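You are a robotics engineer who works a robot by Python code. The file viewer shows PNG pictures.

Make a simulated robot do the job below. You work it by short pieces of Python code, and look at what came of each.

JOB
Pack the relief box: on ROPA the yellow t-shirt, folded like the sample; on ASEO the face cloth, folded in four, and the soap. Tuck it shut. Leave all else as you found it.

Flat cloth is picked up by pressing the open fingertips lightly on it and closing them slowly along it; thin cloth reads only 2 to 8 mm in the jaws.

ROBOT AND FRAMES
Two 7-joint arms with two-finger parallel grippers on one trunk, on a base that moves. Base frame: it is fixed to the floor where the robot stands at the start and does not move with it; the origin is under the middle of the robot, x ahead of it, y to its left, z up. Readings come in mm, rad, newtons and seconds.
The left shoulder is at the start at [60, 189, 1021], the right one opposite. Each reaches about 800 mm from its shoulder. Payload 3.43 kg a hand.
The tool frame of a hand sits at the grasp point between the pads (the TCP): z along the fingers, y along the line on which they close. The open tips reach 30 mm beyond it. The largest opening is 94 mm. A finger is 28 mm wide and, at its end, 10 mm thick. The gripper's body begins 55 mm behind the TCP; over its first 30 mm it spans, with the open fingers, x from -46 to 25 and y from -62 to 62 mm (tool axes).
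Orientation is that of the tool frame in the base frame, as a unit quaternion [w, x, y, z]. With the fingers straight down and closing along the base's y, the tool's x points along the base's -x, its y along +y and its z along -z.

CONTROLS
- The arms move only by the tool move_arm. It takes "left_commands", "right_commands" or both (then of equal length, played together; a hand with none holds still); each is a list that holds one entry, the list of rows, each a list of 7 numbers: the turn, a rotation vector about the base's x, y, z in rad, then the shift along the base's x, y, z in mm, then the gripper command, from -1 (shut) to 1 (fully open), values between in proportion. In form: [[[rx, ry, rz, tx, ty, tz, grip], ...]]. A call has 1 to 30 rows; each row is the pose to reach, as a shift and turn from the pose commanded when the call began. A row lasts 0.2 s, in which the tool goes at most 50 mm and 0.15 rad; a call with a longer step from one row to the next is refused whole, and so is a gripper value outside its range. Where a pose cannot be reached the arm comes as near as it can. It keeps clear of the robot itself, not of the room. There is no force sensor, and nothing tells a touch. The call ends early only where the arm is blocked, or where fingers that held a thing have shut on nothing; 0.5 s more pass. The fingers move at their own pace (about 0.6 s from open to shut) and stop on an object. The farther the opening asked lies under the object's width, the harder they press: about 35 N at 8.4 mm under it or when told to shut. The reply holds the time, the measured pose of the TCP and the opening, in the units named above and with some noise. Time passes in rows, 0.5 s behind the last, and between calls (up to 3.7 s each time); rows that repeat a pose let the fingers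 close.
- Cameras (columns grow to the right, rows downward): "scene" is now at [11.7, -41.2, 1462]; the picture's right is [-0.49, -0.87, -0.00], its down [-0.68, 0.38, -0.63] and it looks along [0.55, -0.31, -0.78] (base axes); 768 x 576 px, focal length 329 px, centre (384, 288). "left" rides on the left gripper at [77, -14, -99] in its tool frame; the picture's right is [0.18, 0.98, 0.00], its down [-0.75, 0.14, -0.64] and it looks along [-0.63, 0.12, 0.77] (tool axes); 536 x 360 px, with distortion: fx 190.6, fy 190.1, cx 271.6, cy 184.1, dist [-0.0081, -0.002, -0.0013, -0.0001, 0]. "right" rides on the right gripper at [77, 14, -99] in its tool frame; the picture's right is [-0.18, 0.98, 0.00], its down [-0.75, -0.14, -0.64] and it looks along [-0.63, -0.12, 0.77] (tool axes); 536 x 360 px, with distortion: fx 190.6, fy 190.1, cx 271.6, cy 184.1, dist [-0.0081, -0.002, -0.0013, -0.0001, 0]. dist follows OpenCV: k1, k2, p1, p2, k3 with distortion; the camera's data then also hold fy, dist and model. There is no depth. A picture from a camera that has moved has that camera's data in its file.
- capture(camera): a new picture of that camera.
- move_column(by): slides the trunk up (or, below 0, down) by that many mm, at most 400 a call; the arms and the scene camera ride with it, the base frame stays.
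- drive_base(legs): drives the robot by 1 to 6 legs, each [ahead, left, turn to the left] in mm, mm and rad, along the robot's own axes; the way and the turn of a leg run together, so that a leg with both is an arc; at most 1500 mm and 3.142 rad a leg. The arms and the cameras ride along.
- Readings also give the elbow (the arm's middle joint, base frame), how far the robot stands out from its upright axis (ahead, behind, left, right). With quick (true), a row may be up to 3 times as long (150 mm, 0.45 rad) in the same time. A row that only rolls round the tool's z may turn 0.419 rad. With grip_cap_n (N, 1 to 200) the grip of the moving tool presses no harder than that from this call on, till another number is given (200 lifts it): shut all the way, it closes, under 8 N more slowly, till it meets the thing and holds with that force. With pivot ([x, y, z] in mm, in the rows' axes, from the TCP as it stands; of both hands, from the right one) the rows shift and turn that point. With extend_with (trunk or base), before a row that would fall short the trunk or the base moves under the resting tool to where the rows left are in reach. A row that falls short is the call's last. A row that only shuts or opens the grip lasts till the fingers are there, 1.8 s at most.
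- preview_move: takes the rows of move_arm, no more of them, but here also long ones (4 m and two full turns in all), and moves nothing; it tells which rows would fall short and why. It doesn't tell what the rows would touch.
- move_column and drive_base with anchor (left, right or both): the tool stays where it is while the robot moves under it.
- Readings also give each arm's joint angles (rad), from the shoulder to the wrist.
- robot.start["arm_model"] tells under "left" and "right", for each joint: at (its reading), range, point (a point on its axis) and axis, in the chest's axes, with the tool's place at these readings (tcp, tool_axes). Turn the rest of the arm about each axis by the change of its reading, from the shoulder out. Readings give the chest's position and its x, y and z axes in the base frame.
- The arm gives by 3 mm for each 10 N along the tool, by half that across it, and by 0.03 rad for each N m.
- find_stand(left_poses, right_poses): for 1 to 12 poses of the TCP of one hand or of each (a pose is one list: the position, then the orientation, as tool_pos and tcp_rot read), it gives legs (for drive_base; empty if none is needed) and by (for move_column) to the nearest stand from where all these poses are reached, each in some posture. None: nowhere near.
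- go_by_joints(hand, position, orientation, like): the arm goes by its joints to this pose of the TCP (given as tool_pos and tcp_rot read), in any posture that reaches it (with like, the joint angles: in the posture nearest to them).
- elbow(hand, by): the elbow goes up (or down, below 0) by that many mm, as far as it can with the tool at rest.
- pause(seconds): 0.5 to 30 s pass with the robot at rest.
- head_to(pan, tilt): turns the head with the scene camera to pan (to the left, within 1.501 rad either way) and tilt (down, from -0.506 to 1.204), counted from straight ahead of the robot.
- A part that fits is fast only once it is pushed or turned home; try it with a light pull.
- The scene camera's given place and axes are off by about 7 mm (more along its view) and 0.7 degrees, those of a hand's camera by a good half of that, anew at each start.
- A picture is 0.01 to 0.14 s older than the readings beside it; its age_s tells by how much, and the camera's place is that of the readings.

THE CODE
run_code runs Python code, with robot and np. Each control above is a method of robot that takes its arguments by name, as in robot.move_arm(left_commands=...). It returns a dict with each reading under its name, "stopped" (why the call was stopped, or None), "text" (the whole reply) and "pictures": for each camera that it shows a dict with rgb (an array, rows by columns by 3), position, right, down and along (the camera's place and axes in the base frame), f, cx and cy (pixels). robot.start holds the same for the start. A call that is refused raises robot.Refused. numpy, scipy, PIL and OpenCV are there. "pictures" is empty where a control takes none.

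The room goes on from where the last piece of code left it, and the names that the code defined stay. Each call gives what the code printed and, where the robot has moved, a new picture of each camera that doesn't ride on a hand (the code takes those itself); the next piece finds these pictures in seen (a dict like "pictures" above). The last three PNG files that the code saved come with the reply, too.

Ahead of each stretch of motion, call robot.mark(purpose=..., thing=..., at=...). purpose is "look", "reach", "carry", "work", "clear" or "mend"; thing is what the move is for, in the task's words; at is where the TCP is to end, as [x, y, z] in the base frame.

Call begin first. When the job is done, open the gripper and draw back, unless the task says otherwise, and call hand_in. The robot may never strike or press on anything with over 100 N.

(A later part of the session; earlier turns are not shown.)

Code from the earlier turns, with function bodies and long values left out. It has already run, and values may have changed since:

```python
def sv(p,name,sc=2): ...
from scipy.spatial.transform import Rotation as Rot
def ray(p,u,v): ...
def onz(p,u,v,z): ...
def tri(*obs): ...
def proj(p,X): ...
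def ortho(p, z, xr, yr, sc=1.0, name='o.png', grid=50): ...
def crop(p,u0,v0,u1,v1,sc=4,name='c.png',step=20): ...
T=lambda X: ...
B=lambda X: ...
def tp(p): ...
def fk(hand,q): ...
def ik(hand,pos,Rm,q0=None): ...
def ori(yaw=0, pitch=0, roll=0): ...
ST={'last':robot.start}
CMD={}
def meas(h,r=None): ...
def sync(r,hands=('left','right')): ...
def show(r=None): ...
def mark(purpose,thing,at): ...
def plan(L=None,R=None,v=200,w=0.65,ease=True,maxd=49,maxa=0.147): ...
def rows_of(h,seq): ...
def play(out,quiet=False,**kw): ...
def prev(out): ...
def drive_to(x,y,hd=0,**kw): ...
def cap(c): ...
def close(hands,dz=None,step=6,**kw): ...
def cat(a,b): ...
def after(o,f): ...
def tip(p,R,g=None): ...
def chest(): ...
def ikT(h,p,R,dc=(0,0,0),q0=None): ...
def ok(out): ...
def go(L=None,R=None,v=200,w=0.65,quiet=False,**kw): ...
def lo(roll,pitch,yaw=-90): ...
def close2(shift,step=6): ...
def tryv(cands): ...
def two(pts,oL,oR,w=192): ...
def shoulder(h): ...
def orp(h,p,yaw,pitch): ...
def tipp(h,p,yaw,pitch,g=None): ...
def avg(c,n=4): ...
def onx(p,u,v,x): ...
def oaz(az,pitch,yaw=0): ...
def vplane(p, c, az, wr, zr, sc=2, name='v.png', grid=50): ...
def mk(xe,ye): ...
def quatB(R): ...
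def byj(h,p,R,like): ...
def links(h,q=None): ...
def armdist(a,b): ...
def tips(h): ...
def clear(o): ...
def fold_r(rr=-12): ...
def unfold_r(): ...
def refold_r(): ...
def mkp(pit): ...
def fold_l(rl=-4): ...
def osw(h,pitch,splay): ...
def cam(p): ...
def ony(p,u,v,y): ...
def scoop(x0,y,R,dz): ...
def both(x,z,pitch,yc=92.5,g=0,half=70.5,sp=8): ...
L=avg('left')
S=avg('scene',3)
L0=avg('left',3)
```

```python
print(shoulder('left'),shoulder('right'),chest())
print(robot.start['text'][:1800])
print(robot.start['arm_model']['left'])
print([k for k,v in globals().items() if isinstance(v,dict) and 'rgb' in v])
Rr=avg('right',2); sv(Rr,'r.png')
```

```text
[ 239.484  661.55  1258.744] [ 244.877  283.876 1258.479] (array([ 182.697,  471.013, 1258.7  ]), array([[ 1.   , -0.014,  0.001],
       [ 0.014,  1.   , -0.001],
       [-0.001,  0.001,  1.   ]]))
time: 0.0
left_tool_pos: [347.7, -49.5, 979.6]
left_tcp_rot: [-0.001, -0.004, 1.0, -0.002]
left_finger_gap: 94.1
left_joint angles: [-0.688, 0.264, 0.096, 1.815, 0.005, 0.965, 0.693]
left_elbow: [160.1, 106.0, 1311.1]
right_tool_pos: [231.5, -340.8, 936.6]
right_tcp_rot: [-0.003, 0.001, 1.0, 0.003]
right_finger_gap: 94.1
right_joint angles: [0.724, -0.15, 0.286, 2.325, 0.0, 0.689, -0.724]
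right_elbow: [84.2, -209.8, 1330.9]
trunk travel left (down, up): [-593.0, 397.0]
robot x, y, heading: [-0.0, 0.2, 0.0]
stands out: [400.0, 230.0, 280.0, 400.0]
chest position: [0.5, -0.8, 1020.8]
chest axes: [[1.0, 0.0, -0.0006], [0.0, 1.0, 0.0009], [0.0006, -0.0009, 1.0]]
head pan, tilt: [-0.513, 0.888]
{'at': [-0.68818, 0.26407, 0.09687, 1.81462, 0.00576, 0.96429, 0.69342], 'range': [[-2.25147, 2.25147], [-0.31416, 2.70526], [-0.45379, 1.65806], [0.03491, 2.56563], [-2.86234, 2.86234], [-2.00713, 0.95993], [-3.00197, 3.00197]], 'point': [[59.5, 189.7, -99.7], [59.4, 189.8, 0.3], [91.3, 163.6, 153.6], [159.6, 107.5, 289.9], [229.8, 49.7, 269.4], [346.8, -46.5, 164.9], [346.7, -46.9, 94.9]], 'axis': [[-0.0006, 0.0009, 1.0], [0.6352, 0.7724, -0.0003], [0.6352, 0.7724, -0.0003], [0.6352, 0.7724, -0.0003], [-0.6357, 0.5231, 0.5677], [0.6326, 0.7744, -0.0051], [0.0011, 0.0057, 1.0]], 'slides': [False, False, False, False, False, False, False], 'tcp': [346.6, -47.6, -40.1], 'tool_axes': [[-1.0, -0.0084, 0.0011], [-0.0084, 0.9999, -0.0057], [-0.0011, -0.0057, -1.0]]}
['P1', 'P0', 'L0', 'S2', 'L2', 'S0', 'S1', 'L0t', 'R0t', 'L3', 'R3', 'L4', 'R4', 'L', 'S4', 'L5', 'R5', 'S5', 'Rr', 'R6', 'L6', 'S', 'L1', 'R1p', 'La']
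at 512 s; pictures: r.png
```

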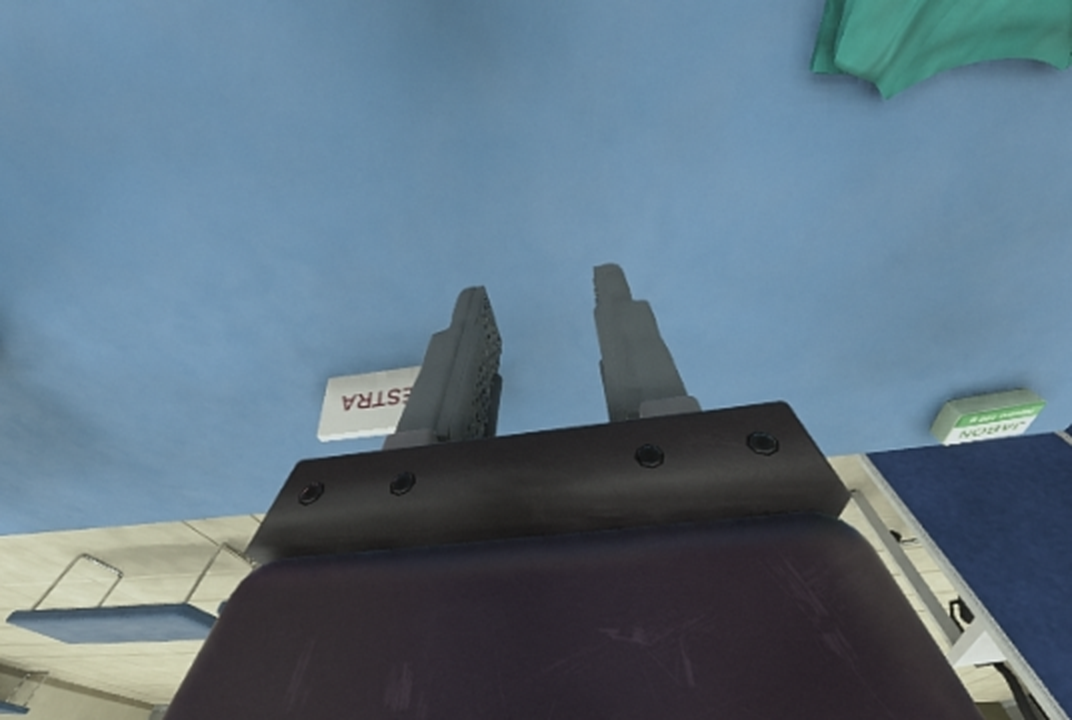

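```python
mark('reach','soap',(921,745,833))
r=robot.move_column(by=-110);sync(r);show(r)
R=oaz(5,35)
o=tryv([([tip((895,742.5,858),R,94),tip((938,746.5,808),R,94)],None,200)])
if o is not None:
    go([tip((895,742.5,858),R,94)],None,220)
    L1=avg('left',3); sv(L1,'l.png')
    ortho(L1,830,(860,1000),(680,820),6,'o.png',10)
```

```text
t 513.6 stopped None chest [ 182.867  471.795 1149.5  ] hd 0.014599022162105513
  left [688.3 669.3 911.1] err [0. 0. 0.] rot err 0.000 gap 78.7 q [0.002, 0.161, 1.237, 1.093, -0.012, 0.302, 0.007]
  right [611.9 283.9 890.7] err [0. 0. 0.] rot err 0.000 gap 40.1 q [0.014, 0.314, 0.927, 1.415, 0.002, 0.489, -0.009]
0 ok
t 515.2 stopped None chest [ 183.517  471.96  1149.5  ] hd 0.014599022162105513
  left [878.4 741.4 882.1] err [ 0.6  0.4 -0.5] rot err 0.005 gap 92.9 q [0.119, 0.99, 0.728, 0.468, 0.079, 0.349, -0.108]
  right [612.2 284.1 890.8] err [0.2 0.2 0.1] rot err 0.000 gap 40.1 q [0.014, 0.311, 0.929, 1.417, 0.002, 0.487, -0.009]
at 515 s; pictures: scene, l.png, o.png
```

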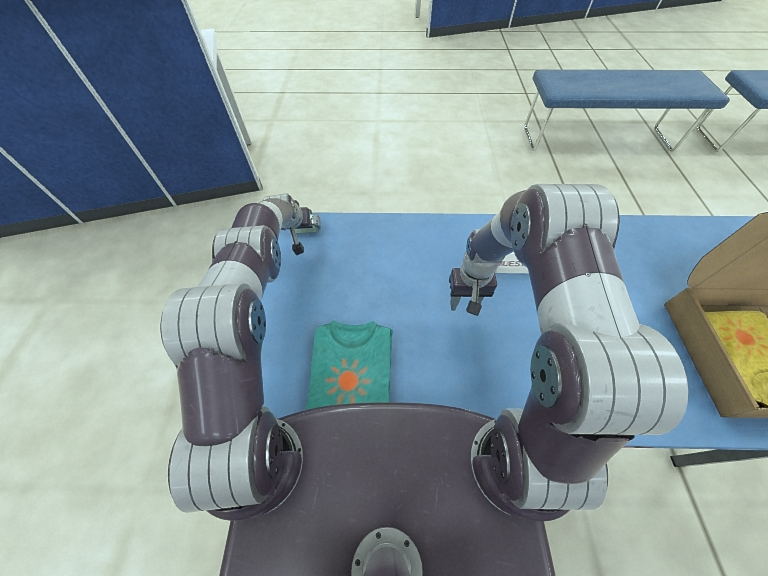

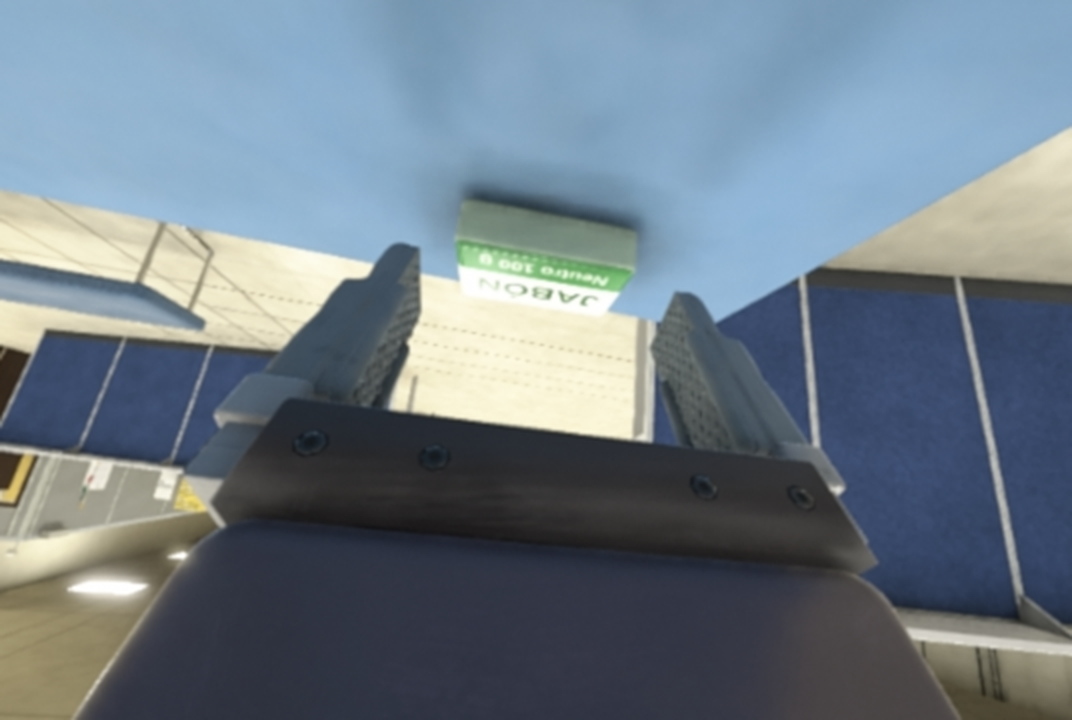

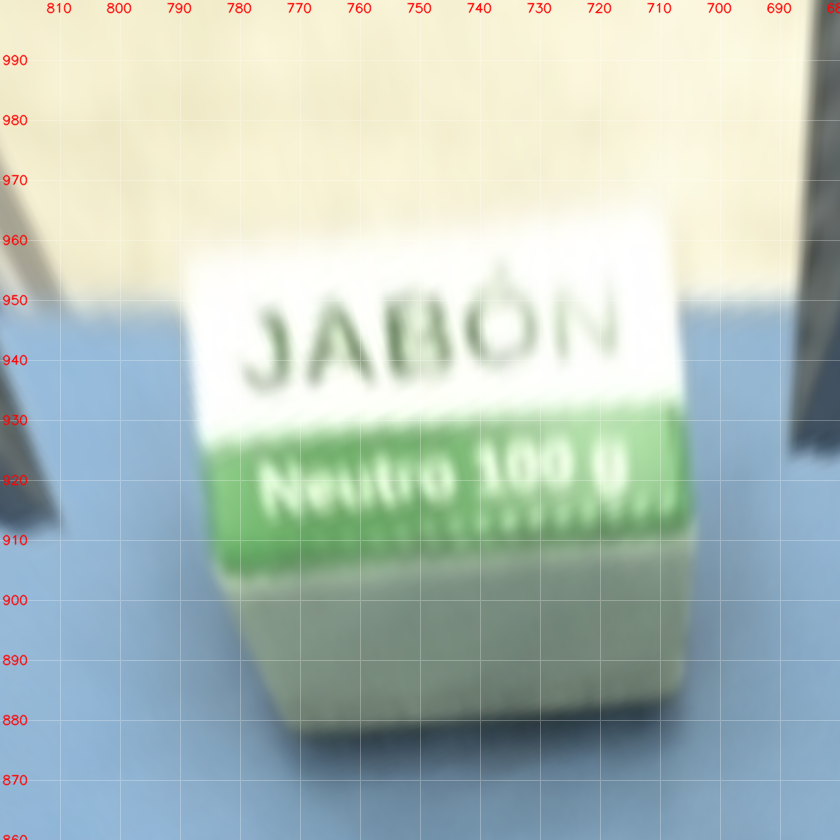

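```python
L2=avg('left',2); sv(L2,'l.png')
show()
print(CMD['left'][0],CMD['left'][2], tips('left'))
```

```text
t 515.2 stopped None chest [ 183.517  471.96  1149.5  ] hd 0.014599022162105513
  left [878.4 741.4 882.1] err [ 0.6  0.4 -0.5] rot err 0.005 gap 92.9 q [0.119, 0.99, 0.728, 0.468, 0.079, 0.349, -0.108]
  right [612.2 284.1 890.8] err [0.2 0.2 0.1] rot err 0.000 gap 40.1 q [0.014, 0.311, 0.929, 1.417, 0.002, 0.487, -0.009]
[877.858 741.    882.575] 94.0 [895.  742.5 858. ]
at 515 s; pictures: l.png
```

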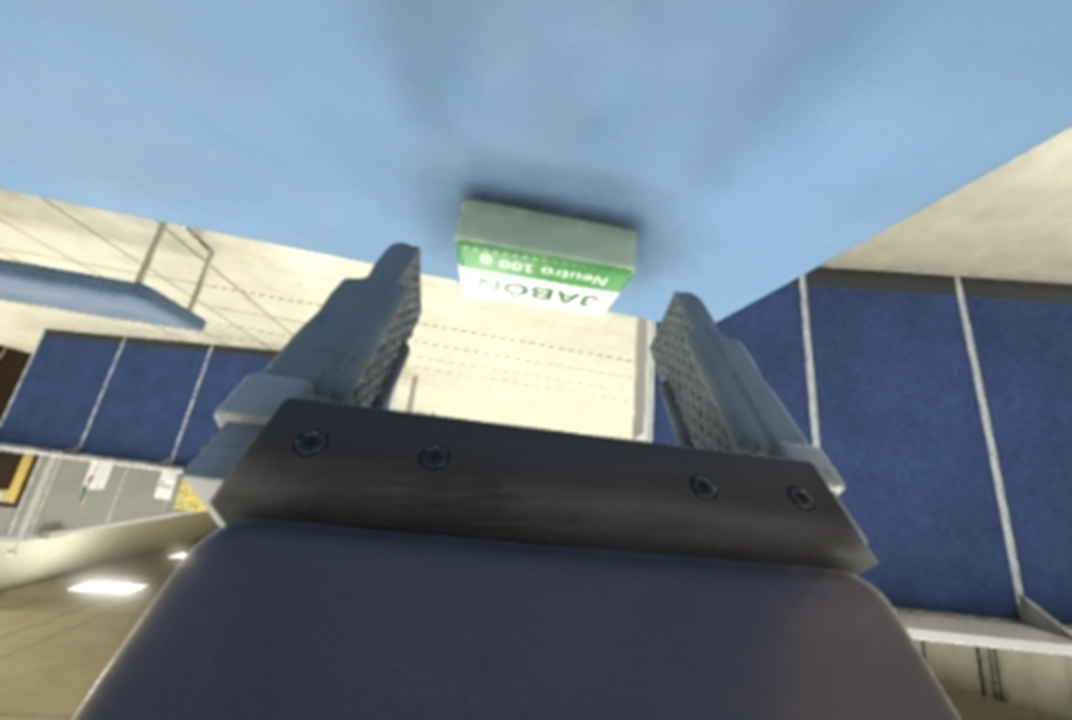

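```python
R=oaz(5,35)
mark('reach','soap',tip((941,747.3,812),R)[0])
go([tip((941,747.3,812),R,94)],None,110)
L3=avg('left',2); sv(L3,'l.png')
r=play({'left':[(CMD['left'][0],R,0)]},grip_cap_n=8)
L4=avg('left',2); sv(L4,'l2.png')
```

```text
t 516.9 stopped None chest [ 183.615  471.939 1149.5  ] hd 0.014599022162105513
  left [924.3 746.6 835.7] err [ 0.5  0.8 -0.9] rot err 0.003 gap 92.9 q [0.117, 1.632, 0.112, 0.227, 0.051, 0.562, -0.077]
  right [612.3 284.1 890.6] err [ 0.4  0.2 -0.1] rot err 0.000 gap 40.1 q [0.014, 0.312, 0.927, 1.417, 0.002, 0.489, -0.009]
t 517.6 stopped None chest [ 183.496  471.863 1149.5  ] hd 0.014599022162105513
  left [924.6 747.1 836.2] err [ 0.8  1.3 -0.4] rot err 0.004 gap 88.8 q [0.119, 1.642, 0.093, 0.23, 0.051, 0.567, -0.077]
  right [612.3 284.  890.6] err [ 0.3  0.1 -0.1] rot err 0.000 gap 40.1 q [0.014, 0.312, 0.927, 1.417, 0.002, 0.489, -0.009]
at 518 s; pictures: scene, l.png, l2.png
```

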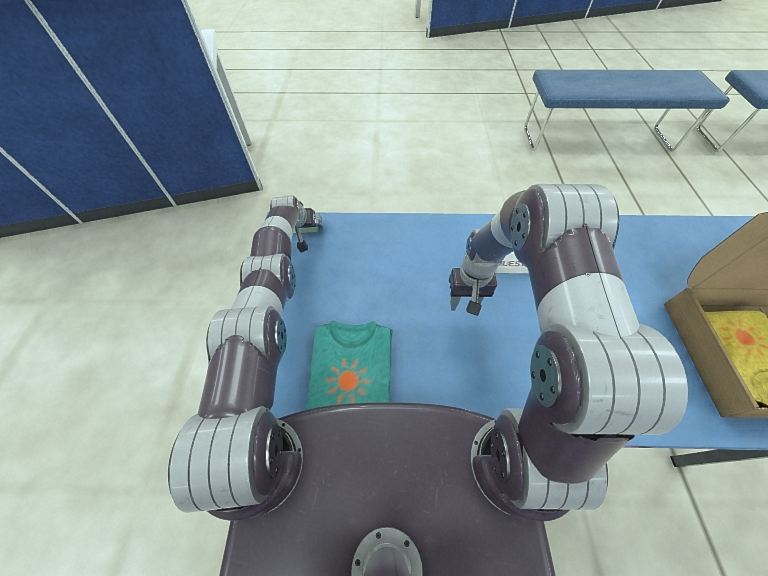

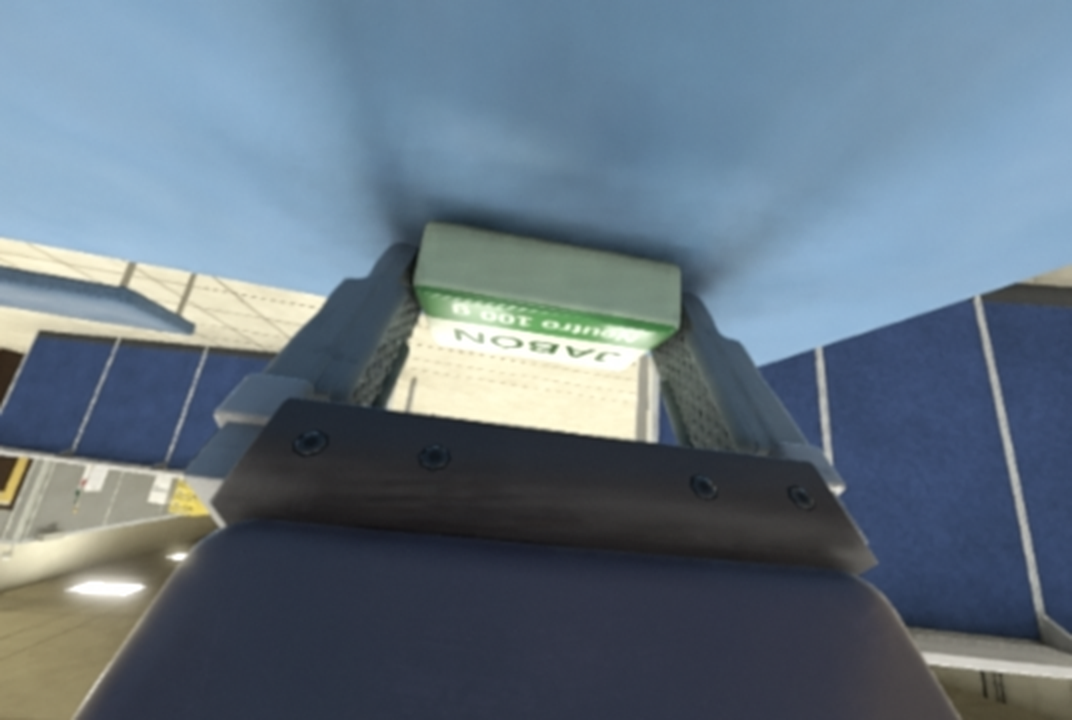

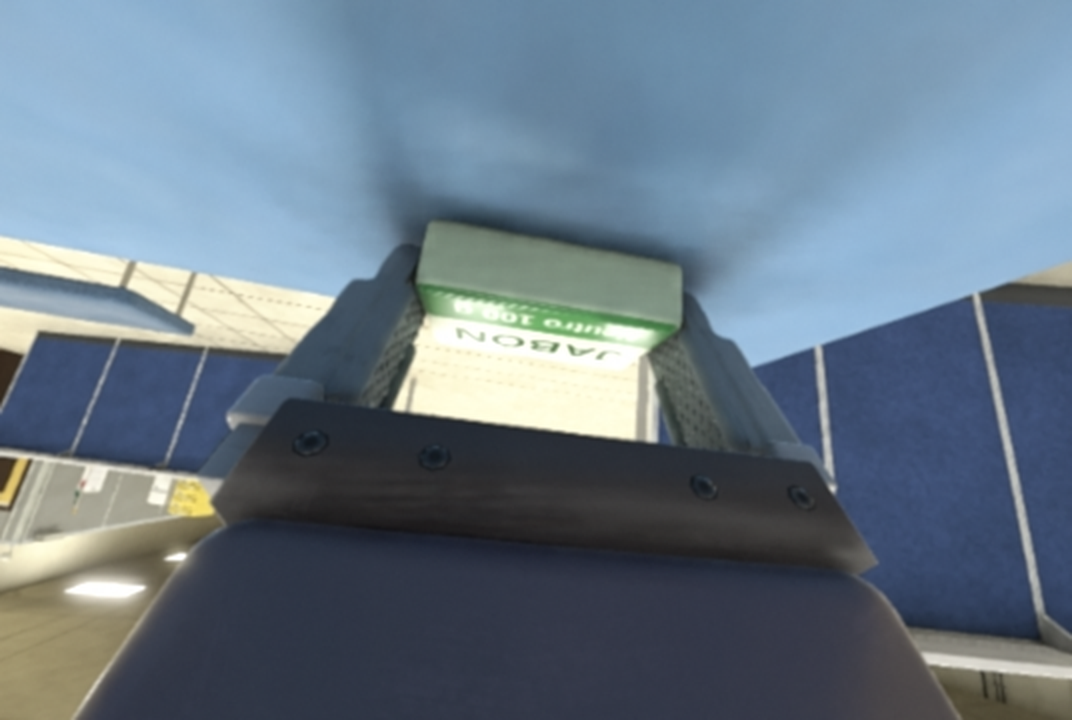

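```python
r=robot.capture(camera='left'); print(r['text'][:400])
L4=avg('left',2); sv(L4,'l2.png')
```

```text
taken
at 518 s; pictures: l2.png
```

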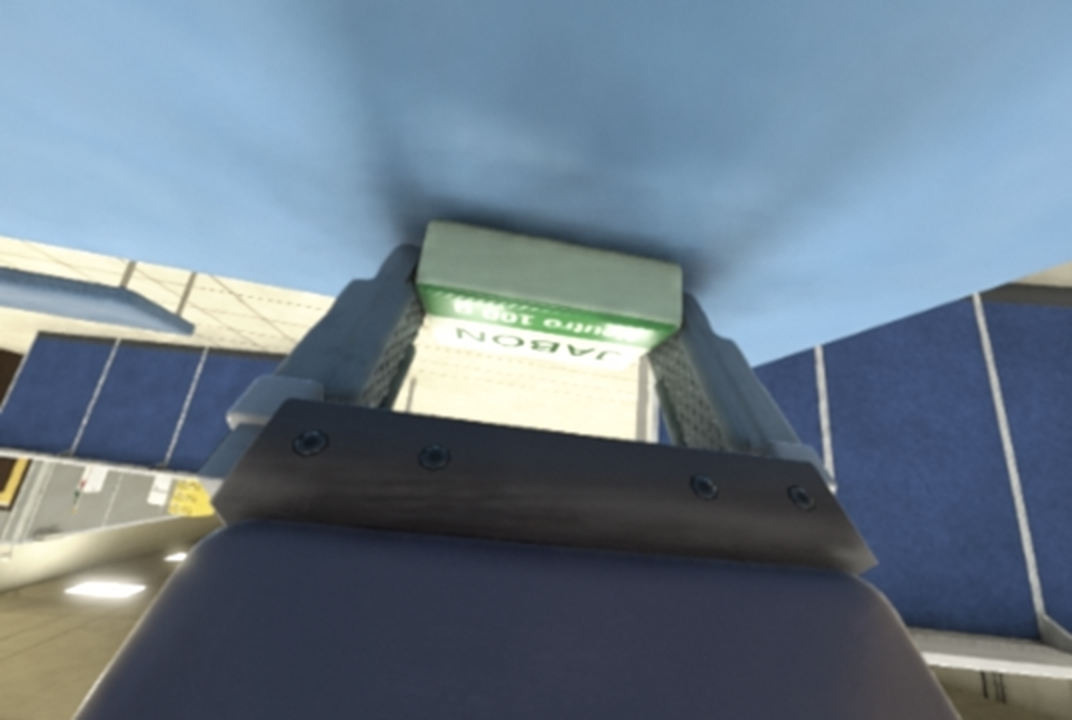

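```python
print(cam(L4))
a=onz(L4,428/2,222/2,801);b=onz(L4,681/2,265/2,801);print(a,b,np.linalg.norm(a-b))
a=onz(L1,463/2,199/2,801);b=onz(L1,637/2,231/2,801);print(a,b,np.linalg.norm(a-b))
for (u0,v0),(u1,v1) in (((428,222),(463,199)),((681,265),(637,231)),((415,284),(456,239)),((680,326),(636,269))):
    print(tri((L4,u0/2,v0/2),(L1,u1/2,v1/2)))
crop(L3,180,100,370,220,6,'a.png',10);crop(L4,180,100,370,220,6,'b.png',10)
```

```text
[943.958 534.412 876.713]
[924.187 703.689 801.   ] [914.39  790.569 801.   ] 87.43046339034453
[923.138 703.708 801.   ] [914.312 789.546 801.   ] 86.29067981071829
(array([920.652, 704.095, 803.106]), [0.2, 0.2])
(array([909.646, 787.424, 804.565]), [0.1, 0.1])
(array([917.347, 704.79 , 826.7  ]), [0.3, 0.3])
(array([907.238, 786.244, 827.37 ]), [0.4, 0.4])
at 518 s; pictures: a.png, b.png
```

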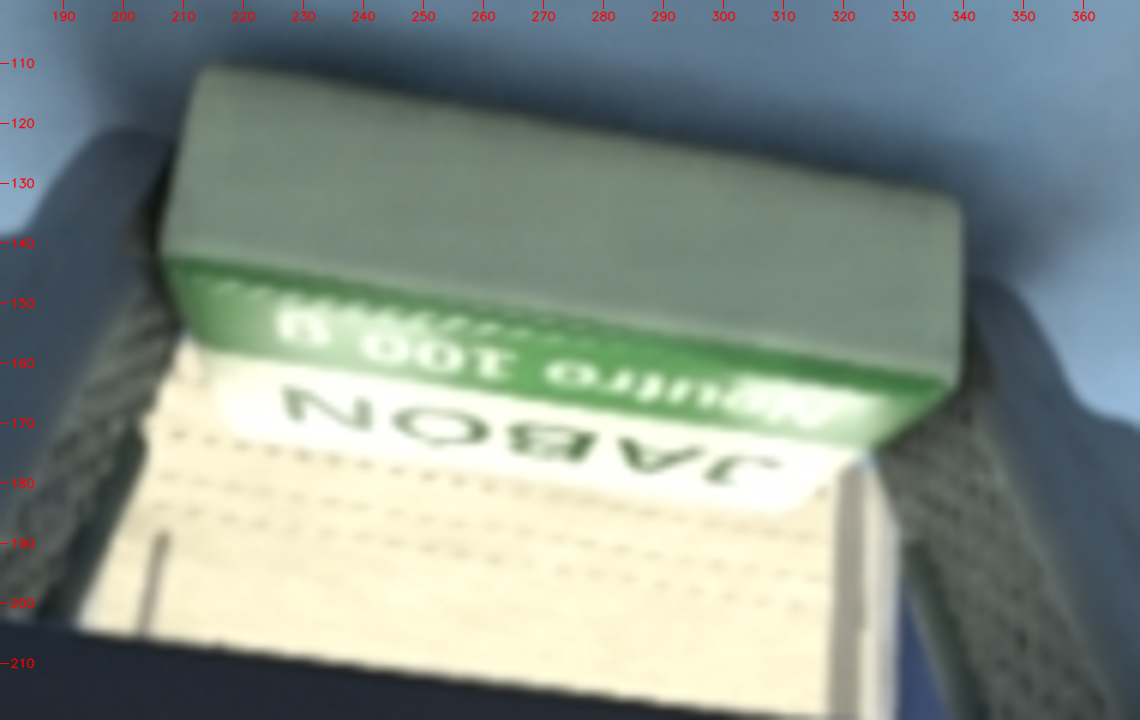

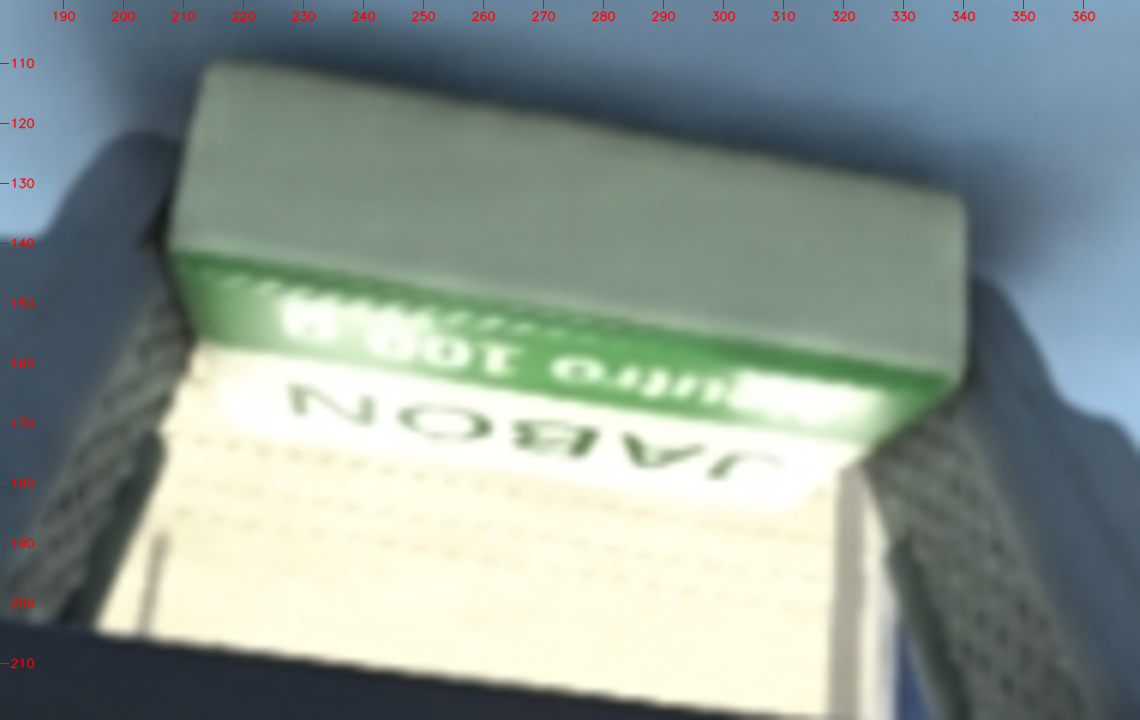

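```python
c,_=chest()
for bx,by,bz in ((60,-500,1149),(60,-540,1149),(60,-500,1259),(40,-520,1149),(100,-500,1149)):
    dc=np.array([bx,by,bz])-c
    for az in (0,-8):
        p,R,_=tip((607,-615,815),oaz(az,35))
        q,ep,er=ikT('left',p,R,dc=dc,q0=np.array([-0.5,0.9,0.7,1.0,0.3,0.3,0.3]))
        print(bx,by,bz,az,np.round(q,2),round(ep,1),round(er,3))
```

```text
60 -500 1149 0 [-0.72  0.81  1.24  0.23 -0.83  0.53  1.37] 0.0 0.0
60 -500 1149 -8 [-0.69  0.75  1.33  0.2  -0.78  0.44  1.18] 0.0 0.0
60 -540 1149 0 [-0.66  0.68  1.43  0.18 -0.84  0.48  1.33] 0.0 0.0
60 -540 1149 -8 [-0.62  0.64  1.51  0.16 -0.77  0.38  1.12] 0.0 0.0
60 -500 1259 0 [-0.72  1.47  0.14  1.05  1.53 -0.38 -0.91] 0.0 0.0
60 -500 1259 -8 [-0.69  1.43  0.19  1.09  1.22 -0.32 -0.75] 0.0 0.0
40 -520 1149 0 [-0.66  0.82  1.22  0.22 -0.8   0.51  1.29] 0.0 0.0
40 -520 1149 -8 [-0.63  0.77  1.3   0.21 -0.74  0.4   1.09] 0.0 0.0
100 -500 1149 0 [-0.78  0.66  1.44  0.21 -0.89  0.54  1.48] 0.0 0.0
100 -500 1149 -8 [-0.75  0.6   1.55  0.15 -0.84  0.45  1.29] 0.0 0.0
at 518 s; pictures: none, as the robot has not moved
```

```python
R=oaz(5,35);R0=oaz(0,35)
mark('carry','soap',(583,-615,838))
o=tryv([([tip((925,745,850),R,0),tip((800,660,940),oaz(2,35),0),tip((680,520,975),R0,0)],
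        [((608,270,905),None,None),((585,200,970),ori(0,10),None),((560,120,1010),ori(0,20),None)],[130,260,260])])
clear(o)
play(o)
L5=avg('left',1); sv(L5,'l.png')
```

```text
0 ok
[(378, np.float64(1.52), np.float64(0.31)), (378, np.float64(1.32), np.float64(0.28)), (378, np.float64(1.13), np.float64(0.24)), (378, np.float64(0.9), np.float64(0.16)), (378, np.float64(0.66), np.float64(0.08)), (378, np.float64(0.45), np.float64(0.0)), (376, np.float64(0.26), np.float64(-0.06)), (371, np.float64(0.09), np.float64(-0.11)), (365, np.float64(-0.08), np.float64(-0.16)), (355, np.float64(-0.22), np.float64(-0.21)), (342, np.float64(-0.31), np.float64(-0.25)), (334, np.float64(-0.31), np.float64(-0.27))]
t 521.2 stopped None chest [ 182.013  471.162 1149.5  ] hd 0.014599022162105513
  left [663.1 520.1 999.7] err [0.4 0.1 0.1] rot err 0.003 gap 84.5 q [-0.443, -0.246, 1.408, 1.192, -0.846, 0.321, 1.182]
  right [ 559.6  120.5 1009.9] err [-0.4  0.5 -0.1] rot err 0.006 gap 40.1 q [0.602, -0.272, 1.065, 1.66, 0.475, 0.435, -0.99]
at 521 s; pictures: scene, l.png
```

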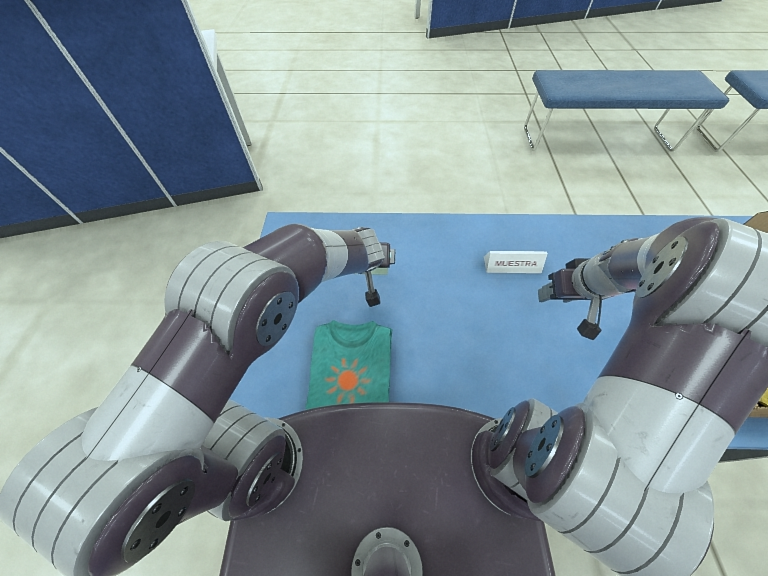

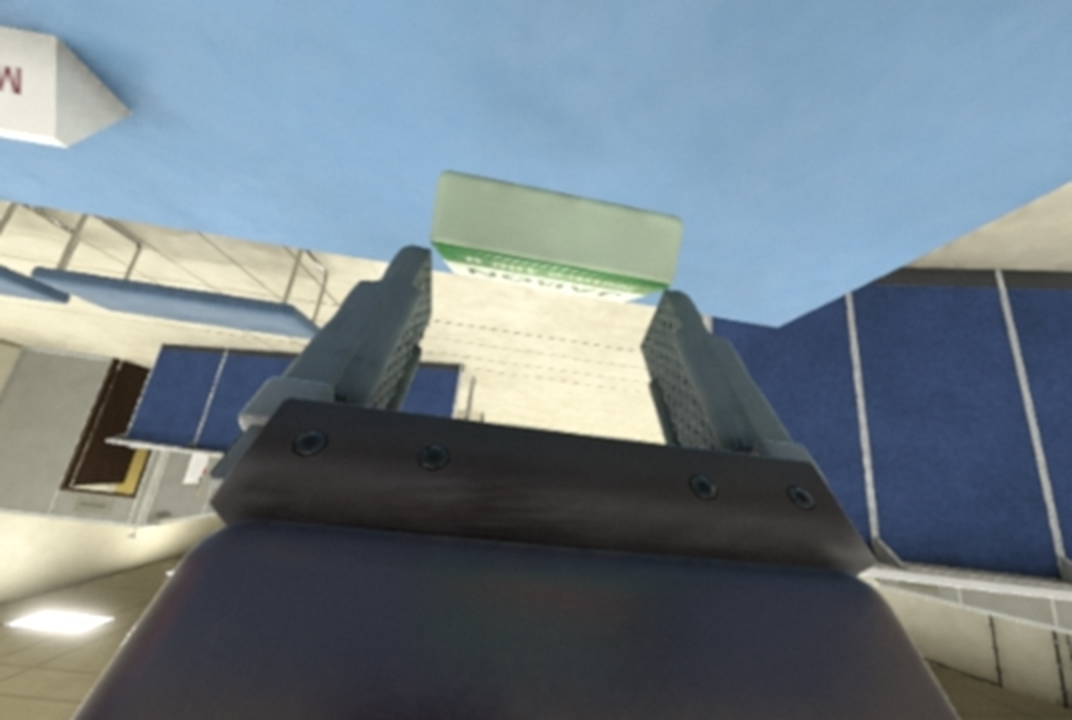

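```python
L6=avg('left',3); crop(L6,180,60,370,220,6,'a.png',10)
Rr=avg('right',3); sv(Rr,'r.png')
S=avg('scene',3); crop(S,320,210,440,320,8,'b.png',10)
```

```text
at 521 s; pictures: a.png, r.png, b.png
```

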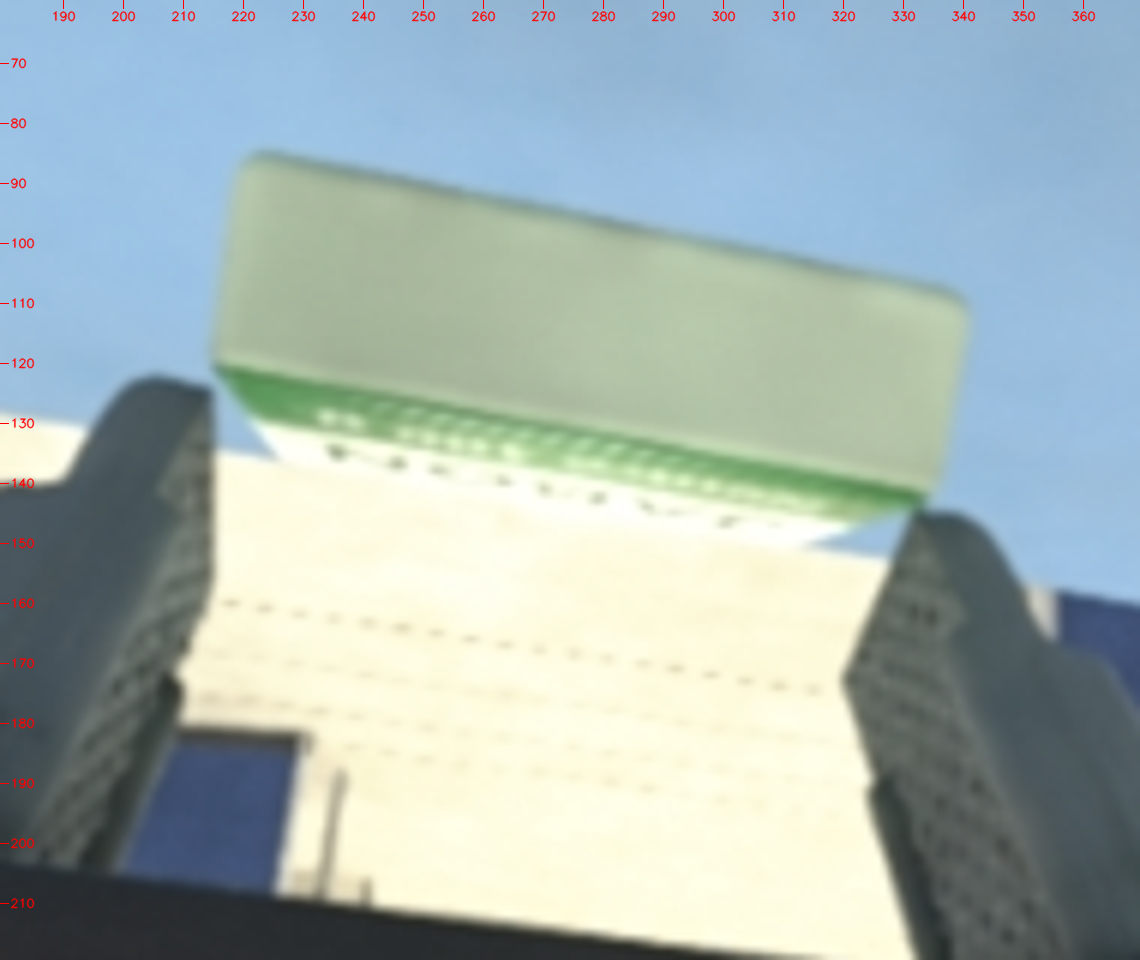

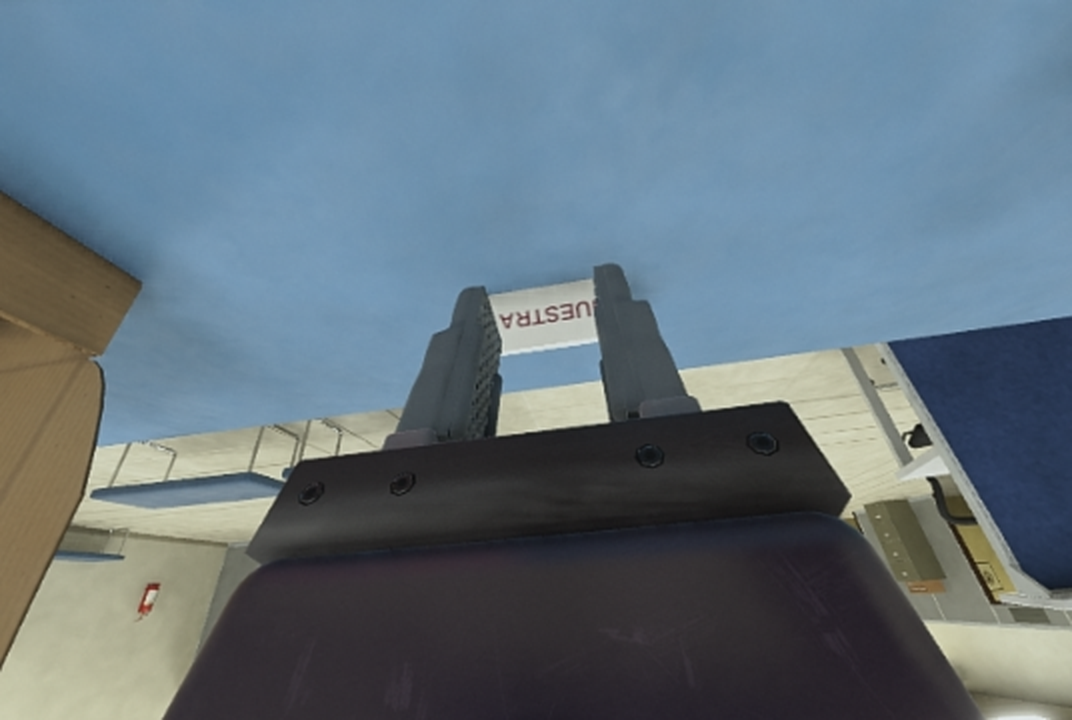

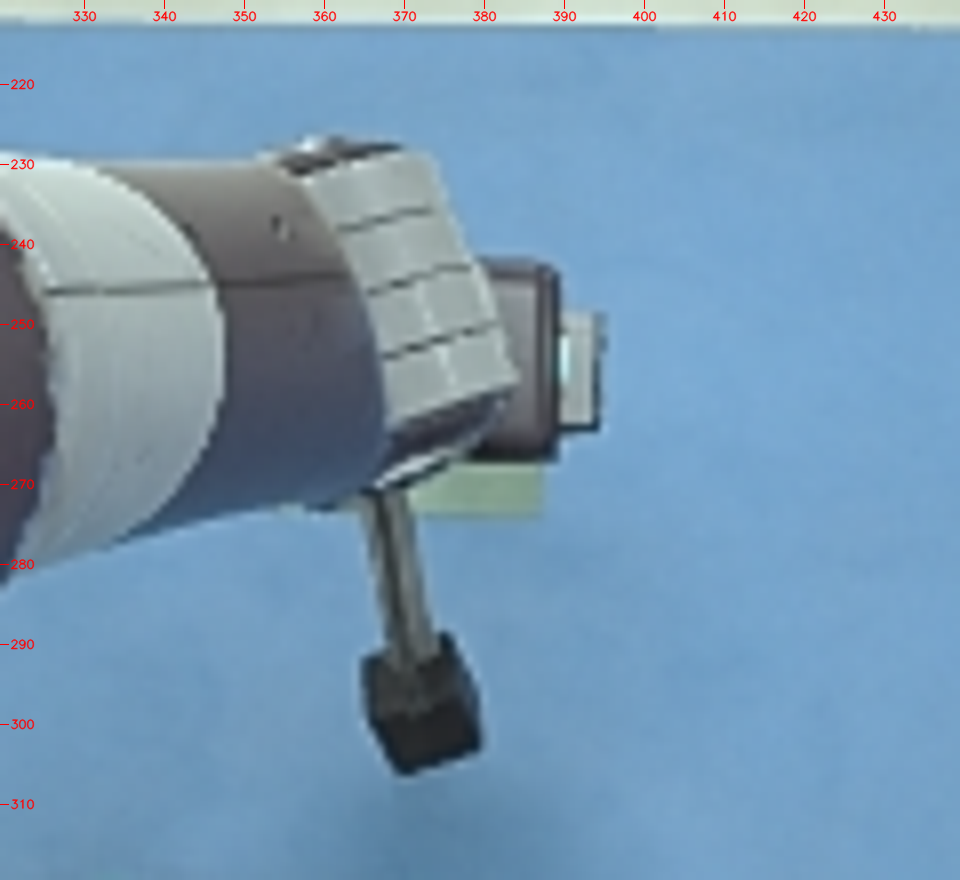

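```python
import cv2
def rays(p,uv):
    c=np.array(onx(p,uv[0],uv[1],1e5));return c
from scipy.optimize import least_squares
def fitsoap(p,uv,Ln=85,H=27,W=55,x0=None):
    P=np.array([[-W/2,-Ln/2,H],[-W/2,Ln/2,H],[-W/2,-Ln/2,0],[-W/2,Ln/2,0],[W/2,-Ln/2,H],[W/2,Ln/2,H]])
    def f(x):
        Q=Rot.from_rotvec(x[3:6]).apply(P)+x[:3]
        return np.concatenate([np.array(proj(p,q)).ravel()[:2]-np.array(u) for q,u in zip(Q,uv)])
    s=least_squares(f,x0);return s.x[:3],np.degrees(s.x[3:]),np.abs(s.fun).max()
print(fitsoap(L6,[(215,120),(335,143),(219.5,84),(342,108),(228,138.5),(310,151.5)],x0=np.r_[680,520,950,0,0,0]))
print(fitsoap(L4,[(207.5,140.5),(340.5,163),(213.5,109),(340.5,131.5),(219,171.5),(311,184)],x0=np.r_[935,746,801,0,0,0]))
print(meas('left')[0])
```

```text
(array([681.622, 521.534, 935.76 ]), array([ 0.695, 17.489,  1.14 ]), np.float64(2.170046994676852))
(array([944.711, 749.576, 799.047]), array([ 0.205, -0.323,  5.944]), np.float64(3.001335124428067))
[663.144 520.117 999.7  ]
at 521 s; pictures: none, as the robot has not moved
```

```python
R0=oaz(0,35)
mark('mend','soap',(672,520,858))
o=tryv([([((670,520,885),R0,0),((672,520,858),R0,0)],None,[150,50])])
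play(o)
L5=avg('left',2); crop(L5,180,60,370,220,6,'a.png',10)
```

```text
0 ok
t 523.2 stopped None chest [ 182.208  471.12  1147.7  ] hd 0.014599022162105513
  left [672.4 521.1 857.9] err [ 0.4  1.1 -0.1] rot err 0.002 gap 84.7 q [-0.433, 0.145, 1.658, 0.766, -1.562, 0.236, 1.913]
  right [ 559.7  120.4 1009.8] err [-0.3  0.4 -0.2] rot err 0.006 gap 40.1 q [0.602, -0.257, 1.033, 1.679, 0.478, 0.431, -0.995]
at 523 s; pictures: scene, a.png
```

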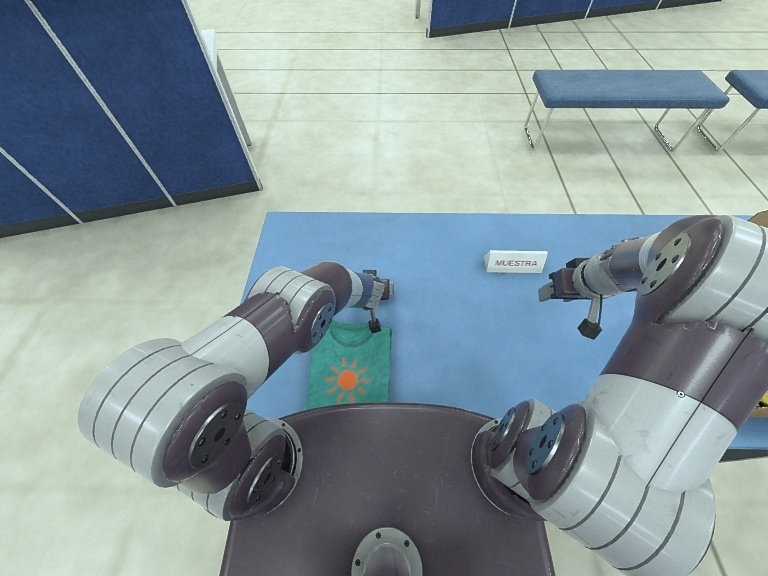

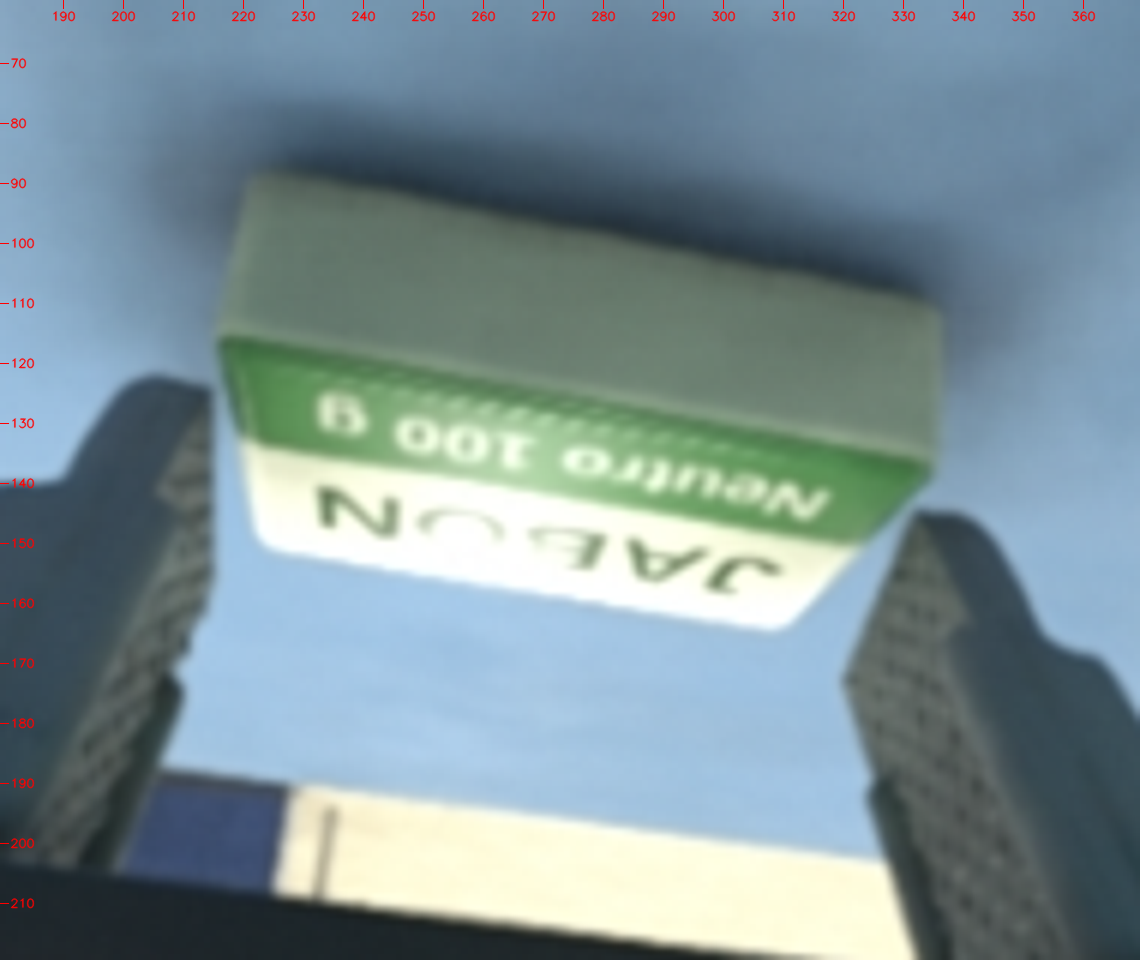

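```python
print(fitsoap(L5,[(215.5,115.5),(335.5,137.5),(221,87.5),(336.5,110),(222.5,151),(310,165)],x0=np.r_[700,520,801,0,0,0]))
for pitch in (15,20,25,30,35,40):
    p,R,_=tip((704,521,810),oaz(0,pitch))
    q,ep,er=ikT('left',p,R);print(pitch,np.round(q,2))
c,_=chest()
for bx,by,bz in ((60,-500,1149),(60,-500,1200)):
  for pitch in (15,20,25,35):
    dc=np.array([bx,by,bz])-c
    p,R,_=tip((605,-615,812),oaz(0,pitch))
    q,ep,er=ikT('left',p,R,dc=dc);print(bz,pitch,np.round(q,2),round(ep,1))
```

```text
(array([699.546, 521.682, 798.56 ]), array([ 0.464, -1.105,  0.586]), np.float64(2.473784448102734))
15 [-0.35  0.54  1.16  0.78 -0.21  0.42  0.52]
20 [-0.37  0.72  0.65  1.35 -0.92  0.15  1.25]
25 [-0.38  0.55  1.01  1.13 -1.29  0.16  1.62]
30 [-0.4   0.4   1.35  0.88 -1.45  0.19  1.79]
35 [-0.42  0.3   1.62  0.65 -1.59  0.23  1.92]
40 [-0.44  0.3   1.66  0.67 -2.04  0.3   2.39]
1149 15 [-0.63  1.03  0.72  0.45 -0.22  0.74  0.77] 0.0
1149 20 [-0.66  0.95  0.79  0.53 -0.36  0.62  0.91] 0.0
1149 25 [-0.68  0.91  0.82  0.62 -0.56  0.52  1.12] 0.0
1149 35 [-0.73  0.83  0.97  0.63 -1.07  0.44  1.64] 0.0
1200 15 [-0.63  1.21  0.62  0.42 -0.24  0.69  0.79] 0.0
1200 20 [-0.66  1.14  0.69  0.5  -0.39  0.57  0.95] 0.0
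1200 25 [-0.68  1.09  0.72  0.58 -0.62  0.47  1.19] 0.0
1200 35 [-0.73  1.02  0.91  0.54 -1.15  0.42  1.73] 0.0
at 523 s; pictures: none, as the robot has not moved
```

```python
R2=oaz(0.5,18)
mark('mend','soap',tip((700,521.3,809),R2)[0])
p,R,_=CMD['left']
r=play({'left':[(p,R,94)]})
assert r['left_finger_gap']>91
o=tryv([([tip((700,521.3,809),R2,94)],None,60)])
play(o)
p,R,_=CMD['left']
r=play({'left':[(p,R,0)]*5},grip_cap_n=10)
L5=avg('left',2); crop(L5,180,90,370,230,6,'a.png',10)
```

```text
t 523.8 stopped None chest [ 182.208  471.12  1147.7  ] hd 0.014599022162105513
  left [672.4 520.3 858. ] err [ 0.4  0.3 -0. ] rot err 0.002 gap 94.1 q [-0.435, 0.147, 1.653, 0.77, -1.559, 0.237, 1.911]
  right [ 559.8  120.3 1009.8] err [-0.2  0.3 -0.2] rot err 0.006 gap 40.1 q [0.602, -0.257, 1.033, 1.679, 0.478, 0.431, -0.995]
0 ok
t 524.9 stopped None chest [ 183.262  470.788 1147.6  ] hd 0.014599022162105513
  left [690.8 522.7 836.9] err [ 0.1  1.5 -0.6] rot err 0.005 gap 94.1 q [-0.358, 0.867, 0.351, 1.553, -0.949, 0.129, 1.281]
  right [ 560.   120.3 1009.7] err [ 0.   0.3 -0.3] rot err 0.006 gap 40.1 q [0.604, -0.26, 1.035, 1.682, 0.48, 0.431, -0.997]
t 527.1 stopped None chest [ 182.144  470.827 1147.6  ] hd 0.014599022162105513
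  left [690.9 522.  837.9] err [0.1 0.7 0.4] rot err 0.003 gap 84.7 q [-0.36, 0.86, 0.363, 1.545, -0.962, 0.133, 1.295]
  right [ 559.7  120.3 1009.8] err [-0.3  0.3 -0.2] rot err 0.006 gap 40.1 q [0.602, -0.258, 1.035, 1.681, 0.48, 0.431, -0.995]
at 527 s; pictures: scene, a.png
```

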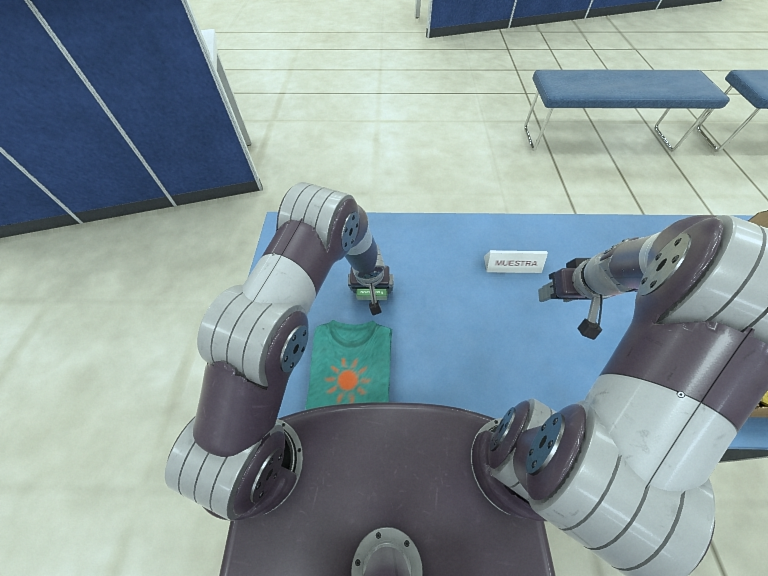

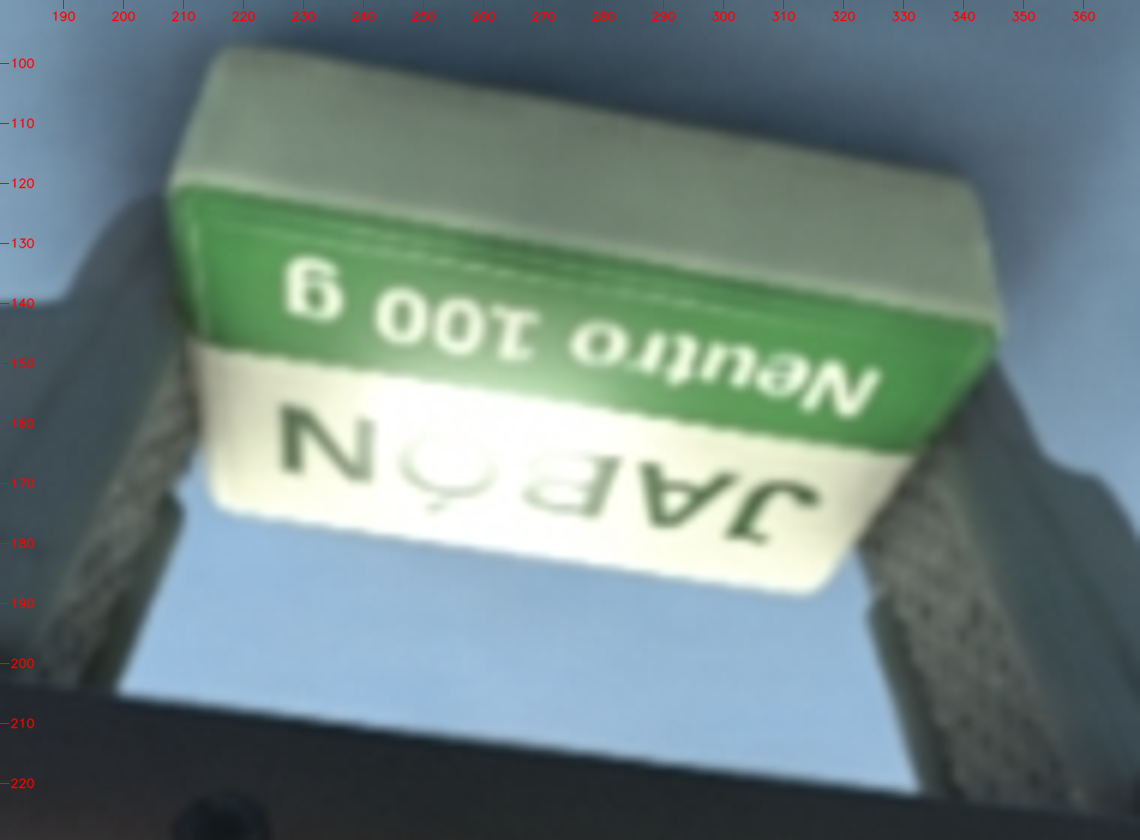

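```python
mark('carry','soap',(592,-615,840))
o=tryv([([((688,521,870),None,0),((665,505,985),oaz(0,18),0)],None,[130,220])])
play(o)
L6=avg('left',2); crop(L6,180,90,370,230,6,'a.png',10)
d=np.abs(L6['rgb'][130:180,225:320].astype(float)-L5['rgb'][130:180,225:320]).mean();print(d)
```

```text
0 ok
t 528.6 stopped None chest [ 182.34   470.784 1147.6  ] hd 0.014599022162105513
  left [665.2 506.  985. ] err [ 0.2  1.  -0. ] rot err 0.003 gap 84.7 q [-0.419, 0.621, 0.003, 1.923, -0.393, 0.326, 0.759]
  right [ 560.3  120.3 1009.5] err [ 0.3  0.3 -0.5] rot err 0.006 gap 40.1 q [0.602, -0.257, 1.033, 1.679, 0.478, 0.431, -0.993]
8.347228070175438
at 529 s; pictures: scene, a.png
```

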